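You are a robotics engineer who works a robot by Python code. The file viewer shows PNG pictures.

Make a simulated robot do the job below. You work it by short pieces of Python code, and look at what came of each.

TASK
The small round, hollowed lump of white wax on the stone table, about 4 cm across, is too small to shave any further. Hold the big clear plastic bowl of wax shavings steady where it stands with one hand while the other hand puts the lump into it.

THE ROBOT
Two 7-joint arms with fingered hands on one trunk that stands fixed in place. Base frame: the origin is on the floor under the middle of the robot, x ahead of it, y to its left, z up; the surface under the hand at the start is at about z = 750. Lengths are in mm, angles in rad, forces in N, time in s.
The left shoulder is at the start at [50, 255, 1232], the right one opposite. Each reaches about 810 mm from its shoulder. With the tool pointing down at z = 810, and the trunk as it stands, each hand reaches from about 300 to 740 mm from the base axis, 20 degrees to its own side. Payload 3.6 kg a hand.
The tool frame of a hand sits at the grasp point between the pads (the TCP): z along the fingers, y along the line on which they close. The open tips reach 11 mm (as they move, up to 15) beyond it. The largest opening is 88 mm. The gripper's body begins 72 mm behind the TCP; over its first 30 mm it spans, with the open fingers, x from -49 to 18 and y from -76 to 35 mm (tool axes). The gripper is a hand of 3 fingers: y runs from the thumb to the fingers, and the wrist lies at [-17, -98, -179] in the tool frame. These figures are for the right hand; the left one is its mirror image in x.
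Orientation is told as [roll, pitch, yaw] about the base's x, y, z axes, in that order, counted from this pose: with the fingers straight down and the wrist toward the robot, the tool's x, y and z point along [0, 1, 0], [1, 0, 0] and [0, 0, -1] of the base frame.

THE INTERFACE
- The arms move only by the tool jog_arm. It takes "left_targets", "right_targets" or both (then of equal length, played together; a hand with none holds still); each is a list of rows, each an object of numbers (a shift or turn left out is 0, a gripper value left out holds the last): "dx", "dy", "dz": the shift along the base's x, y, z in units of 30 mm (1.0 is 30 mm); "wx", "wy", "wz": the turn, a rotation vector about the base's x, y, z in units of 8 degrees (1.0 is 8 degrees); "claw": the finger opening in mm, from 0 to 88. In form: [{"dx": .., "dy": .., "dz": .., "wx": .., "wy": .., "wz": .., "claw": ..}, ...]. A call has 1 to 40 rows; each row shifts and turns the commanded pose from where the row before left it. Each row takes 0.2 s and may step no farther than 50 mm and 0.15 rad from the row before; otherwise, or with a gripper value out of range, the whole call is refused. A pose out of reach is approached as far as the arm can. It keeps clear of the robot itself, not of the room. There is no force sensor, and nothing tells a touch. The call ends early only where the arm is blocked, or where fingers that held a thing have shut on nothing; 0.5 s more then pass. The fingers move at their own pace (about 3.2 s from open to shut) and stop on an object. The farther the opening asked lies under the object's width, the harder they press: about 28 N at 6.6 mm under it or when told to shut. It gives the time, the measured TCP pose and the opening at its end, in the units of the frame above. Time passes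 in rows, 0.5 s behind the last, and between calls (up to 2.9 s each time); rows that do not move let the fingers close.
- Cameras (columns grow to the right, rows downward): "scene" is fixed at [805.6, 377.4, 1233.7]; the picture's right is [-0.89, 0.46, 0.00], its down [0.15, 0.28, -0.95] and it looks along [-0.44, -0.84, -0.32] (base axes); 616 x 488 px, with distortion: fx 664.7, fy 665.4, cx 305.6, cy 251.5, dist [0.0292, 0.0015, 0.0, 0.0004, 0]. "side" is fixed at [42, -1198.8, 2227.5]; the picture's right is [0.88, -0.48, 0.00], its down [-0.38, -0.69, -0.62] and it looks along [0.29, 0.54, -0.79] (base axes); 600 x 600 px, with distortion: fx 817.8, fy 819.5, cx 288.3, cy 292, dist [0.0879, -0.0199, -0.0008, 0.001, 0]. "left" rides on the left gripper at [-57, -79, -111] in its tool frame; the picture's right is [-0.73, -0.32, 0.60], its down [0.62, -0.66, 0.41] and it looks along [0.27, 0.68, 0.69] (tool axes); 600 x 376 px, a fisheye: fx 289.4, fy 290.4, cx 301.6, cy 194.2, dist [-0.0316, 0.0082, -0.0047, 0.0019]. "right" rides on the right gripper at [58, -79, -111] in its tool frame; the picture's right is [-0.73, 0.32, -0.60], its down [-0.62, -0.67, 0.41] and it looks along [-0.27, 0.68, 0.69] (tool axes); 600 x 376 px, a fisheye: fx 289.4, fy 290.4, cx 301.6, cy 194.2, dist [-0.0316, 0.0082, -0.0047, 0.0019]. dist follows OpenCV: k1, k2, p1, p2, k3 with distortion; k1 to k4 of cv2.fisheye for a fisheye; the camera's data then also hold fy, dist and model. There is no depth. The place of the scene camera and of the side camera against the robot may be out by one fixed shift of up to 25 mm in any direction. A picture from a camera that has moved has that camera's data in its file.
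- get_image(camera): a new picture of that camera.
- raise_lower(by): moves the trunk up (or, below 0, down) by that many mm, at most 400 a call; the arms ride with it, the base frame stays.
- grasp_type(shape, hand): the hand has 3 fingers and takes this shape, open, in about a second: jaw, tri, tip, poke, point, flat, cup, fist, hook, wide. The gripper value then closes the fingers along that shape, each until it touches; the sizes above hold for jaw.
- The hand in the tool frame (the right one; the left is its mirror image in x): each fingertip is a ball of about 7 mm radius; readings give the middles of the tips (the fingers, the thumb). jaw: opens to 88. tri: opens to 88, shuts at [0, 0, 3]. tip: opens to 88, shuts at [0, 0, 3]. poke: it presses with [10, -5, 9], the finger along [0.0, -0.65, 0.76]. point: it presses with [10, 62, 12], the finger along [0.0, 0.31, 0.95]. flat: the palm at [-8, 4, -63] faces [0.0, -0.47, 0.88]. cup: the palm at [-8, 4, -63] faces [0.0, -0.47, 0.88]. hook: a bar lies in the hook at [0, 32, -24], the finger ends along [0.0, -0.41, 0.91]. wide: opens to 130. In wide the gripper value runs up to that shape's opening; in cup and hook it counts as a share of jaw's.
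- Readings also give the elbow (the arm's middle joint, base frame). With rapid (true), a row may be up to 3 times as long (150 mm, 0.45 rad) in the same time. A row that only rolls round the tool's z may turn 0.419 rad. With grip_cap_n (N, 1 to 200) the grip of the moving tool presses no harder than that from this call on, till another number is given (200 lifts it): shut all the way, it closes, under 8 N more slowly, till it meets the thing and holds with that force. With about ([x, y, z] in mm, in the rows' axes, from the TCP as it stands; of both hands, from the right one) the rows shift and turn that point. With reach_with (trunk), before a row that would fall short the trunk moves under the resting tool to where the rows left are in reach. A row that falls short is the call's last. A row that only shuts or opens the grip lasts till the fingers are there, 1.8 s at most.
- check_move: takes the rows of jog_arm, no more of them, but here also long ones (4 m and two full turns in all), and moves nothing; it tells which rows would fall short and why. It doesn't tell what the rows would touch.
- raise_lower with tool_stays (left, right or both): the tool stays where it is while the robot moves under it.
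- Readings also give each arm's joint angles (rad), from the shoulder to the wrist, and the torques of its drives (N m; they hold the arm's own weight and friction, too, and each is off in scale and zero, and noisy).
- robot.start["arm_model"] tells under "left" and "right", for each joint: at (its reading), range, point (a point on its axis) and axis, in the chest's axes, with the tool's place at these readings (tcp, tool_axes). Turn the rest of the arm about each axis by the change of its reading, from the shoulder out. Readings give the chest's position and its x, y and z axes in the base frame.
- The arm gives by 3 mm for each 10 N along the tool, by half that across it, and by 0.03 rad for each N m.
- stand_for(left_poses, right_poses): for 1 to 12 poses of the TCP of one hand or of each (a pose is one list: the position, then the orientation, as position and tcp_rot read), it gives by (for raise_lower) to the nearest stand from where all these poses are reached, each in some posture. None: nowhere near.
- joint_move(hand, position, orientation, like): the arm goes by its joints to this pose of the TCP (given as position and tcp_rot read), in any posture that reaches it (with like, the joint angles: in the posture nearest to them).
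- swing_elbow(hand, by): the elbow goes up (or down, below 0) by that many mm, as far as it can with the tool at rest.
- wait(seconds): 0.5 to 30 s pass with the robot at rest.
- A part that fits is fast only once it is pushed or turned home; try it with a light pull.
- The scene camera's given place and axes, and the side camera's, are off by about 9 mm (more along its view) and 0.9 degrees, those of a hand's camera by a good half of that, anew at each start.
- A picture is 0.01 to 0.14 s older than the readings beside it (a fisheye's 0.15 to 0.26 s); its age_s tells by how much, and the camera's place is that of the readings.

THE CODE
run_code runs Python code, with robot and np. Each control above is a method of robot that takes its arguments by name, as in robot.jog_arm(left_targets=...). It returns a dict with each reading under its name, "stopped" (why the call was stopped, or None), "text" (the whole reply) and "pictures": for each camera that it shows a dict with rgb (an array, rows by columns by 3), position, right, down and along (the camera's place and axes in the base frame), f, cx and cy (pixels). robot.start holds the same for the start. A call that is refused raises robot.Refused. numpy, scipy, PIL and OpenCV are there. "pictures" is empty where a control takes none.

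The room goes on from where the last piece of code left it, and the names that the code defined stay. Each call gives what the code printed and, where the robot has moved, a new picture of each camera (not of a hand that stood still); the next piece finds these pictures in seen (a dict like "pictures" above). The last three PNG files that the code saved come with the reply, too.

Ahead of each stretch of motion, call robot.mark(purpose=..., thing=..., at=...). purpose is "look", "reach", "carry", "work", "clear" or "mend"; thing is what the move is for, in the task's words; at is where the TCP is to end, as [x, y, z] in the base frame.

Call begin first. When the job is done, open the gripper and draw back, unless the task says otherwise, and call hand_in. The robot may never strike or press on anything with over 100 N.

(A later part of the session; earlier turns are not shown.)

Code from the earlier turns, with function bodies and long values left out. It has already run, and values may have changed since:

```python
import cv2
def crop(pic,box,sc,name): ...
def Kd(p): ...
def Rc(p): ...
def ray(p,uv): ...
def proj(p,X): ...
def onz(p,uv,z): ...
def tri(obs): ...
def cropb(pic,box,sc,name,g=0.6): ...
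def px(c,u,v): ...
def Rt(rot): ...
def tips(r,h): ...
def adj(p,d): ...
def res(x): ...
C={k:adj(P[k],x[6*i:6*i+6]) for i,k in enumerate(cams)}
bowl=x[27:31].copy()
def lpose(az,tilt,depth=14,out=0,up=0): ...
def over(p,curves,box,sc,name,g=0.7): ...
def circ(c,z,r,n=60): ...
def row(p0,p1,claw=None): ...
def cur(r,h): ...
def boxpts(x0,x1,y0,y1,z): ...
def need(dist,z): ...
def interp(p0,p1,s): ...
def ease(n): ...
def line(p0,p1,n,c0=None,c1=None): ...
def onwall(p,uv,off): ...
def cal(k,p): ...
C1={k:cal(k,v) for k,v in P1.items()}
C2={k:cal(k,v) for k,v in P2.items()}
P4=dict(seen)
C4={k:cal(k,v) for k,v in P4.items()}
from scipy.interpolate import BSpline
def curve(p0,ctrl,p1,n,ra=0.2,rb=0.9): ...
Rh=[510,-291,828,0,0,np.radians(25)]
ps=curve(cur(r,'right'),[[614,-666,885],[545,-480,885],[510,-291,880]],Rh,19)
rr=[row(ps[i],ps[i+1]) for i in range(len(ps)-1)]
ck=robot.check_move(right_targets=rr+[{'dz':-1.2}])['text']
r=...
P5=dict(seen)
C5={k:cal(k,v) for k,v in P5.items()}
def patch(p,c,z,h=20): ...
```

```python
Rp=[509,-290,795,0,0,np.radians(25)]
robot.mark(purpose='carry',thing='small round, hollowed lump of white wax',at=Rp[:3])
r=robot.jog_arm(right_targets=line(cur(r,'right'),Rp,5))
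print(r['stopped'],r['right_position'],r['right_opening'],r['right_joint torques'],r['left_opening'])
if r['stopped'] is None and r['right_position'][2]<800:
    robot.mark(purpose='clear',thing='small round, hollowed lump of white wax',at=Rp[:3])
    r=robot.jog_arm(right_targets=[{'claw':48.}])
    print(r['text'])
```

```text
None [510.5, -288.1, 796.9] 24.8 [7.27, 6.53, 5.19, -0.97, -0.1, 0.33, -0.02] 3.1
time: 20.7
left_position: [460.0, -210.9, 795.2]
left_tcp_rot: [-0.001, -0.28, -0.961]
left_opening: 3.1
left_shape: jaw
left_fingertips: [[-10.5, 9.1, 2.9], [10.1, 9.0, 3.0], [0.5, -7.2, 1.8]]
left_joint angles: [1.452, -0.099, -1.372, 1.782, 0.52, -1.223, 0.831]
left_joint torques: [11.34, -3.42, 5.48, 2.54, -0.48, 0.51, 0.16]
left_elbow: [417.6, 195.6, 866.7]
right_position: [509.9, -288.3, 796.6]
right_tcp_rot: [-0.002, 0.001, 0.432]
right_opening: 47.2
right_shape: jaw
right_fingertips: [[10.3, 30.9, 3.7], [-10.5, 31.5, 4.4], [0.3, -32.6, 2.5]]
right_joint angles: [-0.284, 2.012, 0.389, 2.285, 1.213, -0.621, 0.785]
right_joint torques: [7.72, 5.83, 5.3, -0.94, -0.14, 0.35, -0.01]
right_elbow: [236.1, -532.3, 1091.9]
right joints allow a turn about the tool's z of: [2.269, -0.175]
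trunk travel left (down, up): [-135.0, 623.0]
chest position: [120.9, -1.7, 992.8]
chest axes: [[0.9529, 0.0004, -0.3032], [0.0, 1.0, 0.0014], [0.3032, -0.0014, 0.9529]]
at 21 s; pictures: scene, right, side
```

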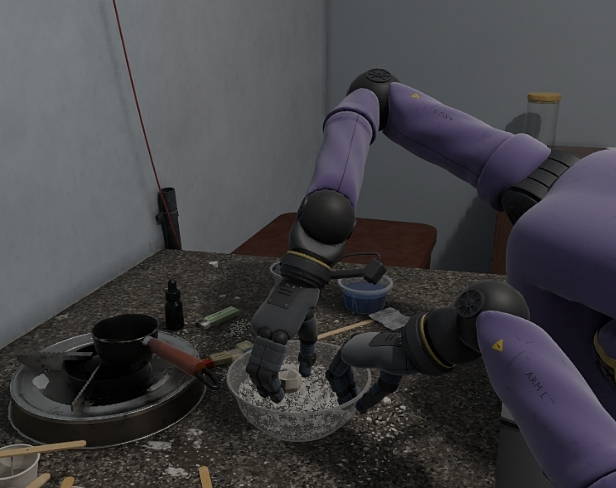

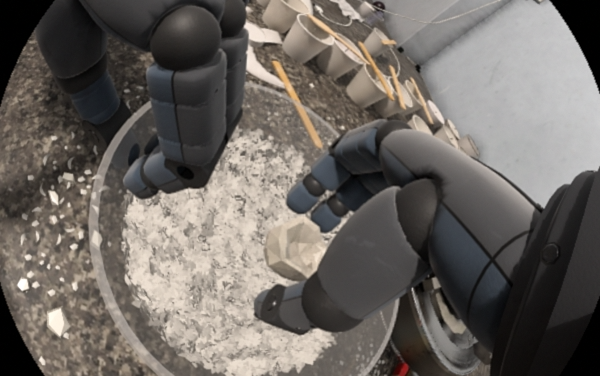

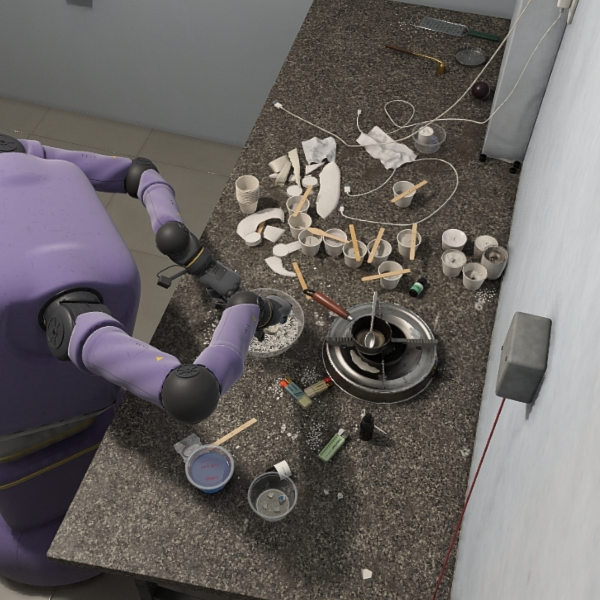

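```python
Re=[500,-400,930,0,0,np.radians(15)]
ps=curve(cur(r,'right'),[[510,-289,905]],Re,9,0.4,1.0)
rr=[row(ps[i],ps[i+1],48 if i<2 else min(88,48+6*(i-1))) for i in range(len(ps)-1)]
l0=cur(r,'left');zt=Rt(l0[3:])[:,2]
Le=[432,-160,915]+l0[3:]
pl=curve(l0,[list(np.array(l0[:3])-zt*80)],Le,9)
lr=[{'claw':30.}]+[row(pl[i],pl[i+1],min(88,30+6.5*(i+1))) for i in range(len(pl)-1)]
c1=robot.check_move(right_targets=rr)['text'];print(c1)
if 'every row' in c1:
    robot.mark(purpose='clear',thing='small round, hollowed lump of white wax',at=Re[:3])
    r=robot.jog_arm(right_targets=rr);print(r['stopped'],r['right_position'],r['left_opening'])
    c2=robot.check_move(left_targets=lr)['text'];print(c2)
    if 'every row' in c2 and r['stopped'] is None:
        robot.mark(purpose='clear',thing='big clear plastic bowl of wax shavings',at=Le[:3])
        r=robot.jog_arm(left_targets=lr);print(r['text'])
```

```text
every row is in reach
right fingertips at the last pose, as now bent (base frame): [[528.0, -383.0, 926.0], [533.0, -402.0, 926.0], [469.0, -409.0, 927.0]]
None [501.8, -400.2, 930.2] 3.1
every row is in reach
left fingertips at the last pose, as now bent (base frame): [[428.0, -174.0, 916.0], [445.0, -163.0, 916.0], [428.0, -156.0, 912.0]]
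time: 30.5
left_position: [429.9, -160.0, 916.3]
left_tcp_rot: [0.0, -0.277, -0.96]
left_opening: 85.7
left_shape: jaw
left_fingertips: [[-9.9, 50.8, 4.0], [10.4, 51.7, 4.3], [0.1, -52.0, 0.8]]
left_joint angles: [1.906, 0.035, -1.339, 2.011, 0.901, -1.281, 1.07]
left_joint torques: [11.75, 0.22, 5.8, -0.96, -0.44, 0.41, 0.08]
left_elbow: [450.0, 239.2, 998.8]
right_position: [502.6, -401.5, 931.6]
right_tcp_rot: [-0.004, 0.0, 0.268]
right_opening: 86.1
right_shape: jaw
right_fingertips: [[10.4, 50.5, 4.3], [-9.7, 51.3, 3.9], [-0.6, -50.8, 1.2]]
right_joint angles: [0.401, 1.677, 0.267, 2.087, 1.656, -1.21, 0.304]
right_joint torques: [5.69, 9.43, 5.81, -1.29, -0.08, 0.48, 0.0]
right_elbow: [159.7, -565.5, 1032.3]
left joints allow a turn about the tool's z of: [2.443, -1.745]
trunk travel left (down, up): [-135.0, 623.0]
chest position: [120.6, -1.8, 993.0]
chest axes: [[0.9531, 0.0005, -0.3028], [0.0, 1.0, 0.0015], [0.3028, -0.0014, 0.9531]]
at 31 s; pictures: scene, right, left, side
```

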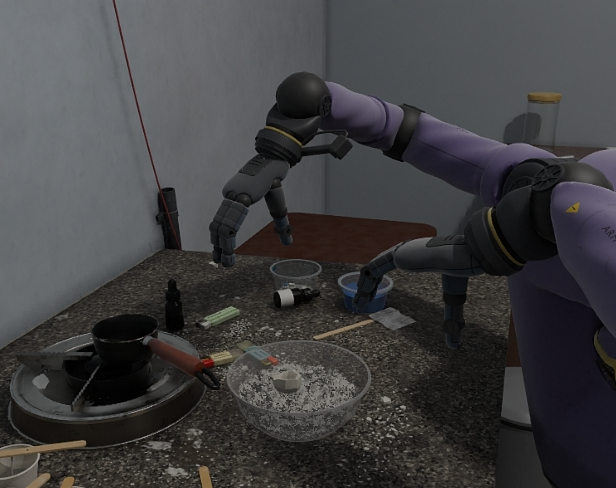

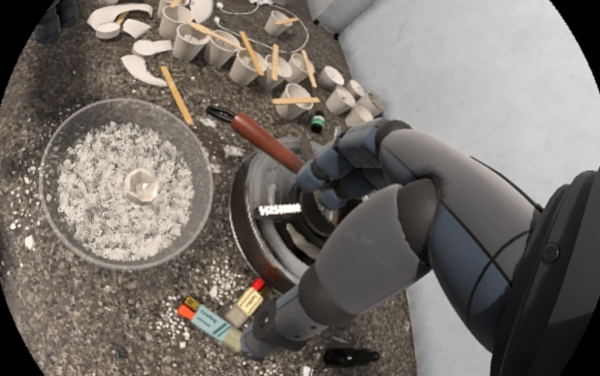

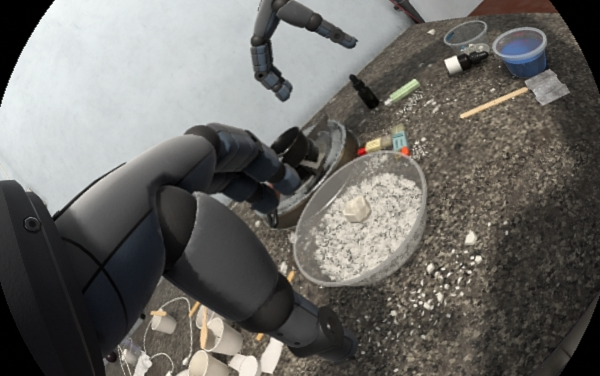

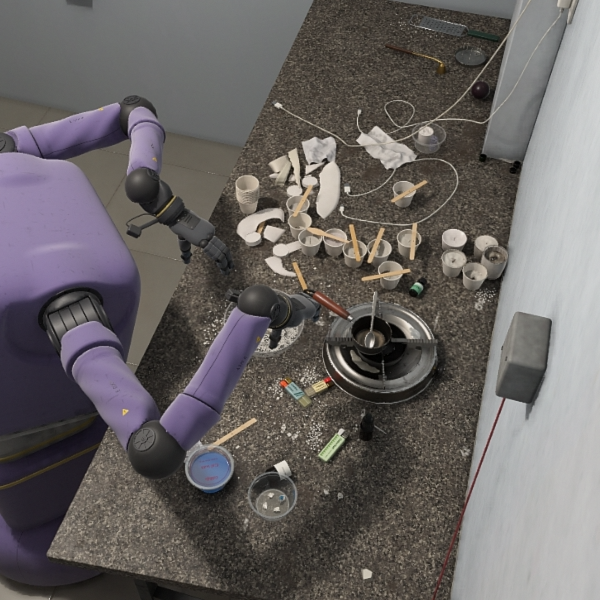

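Request:
hand_in()

```text
Handed in.
```

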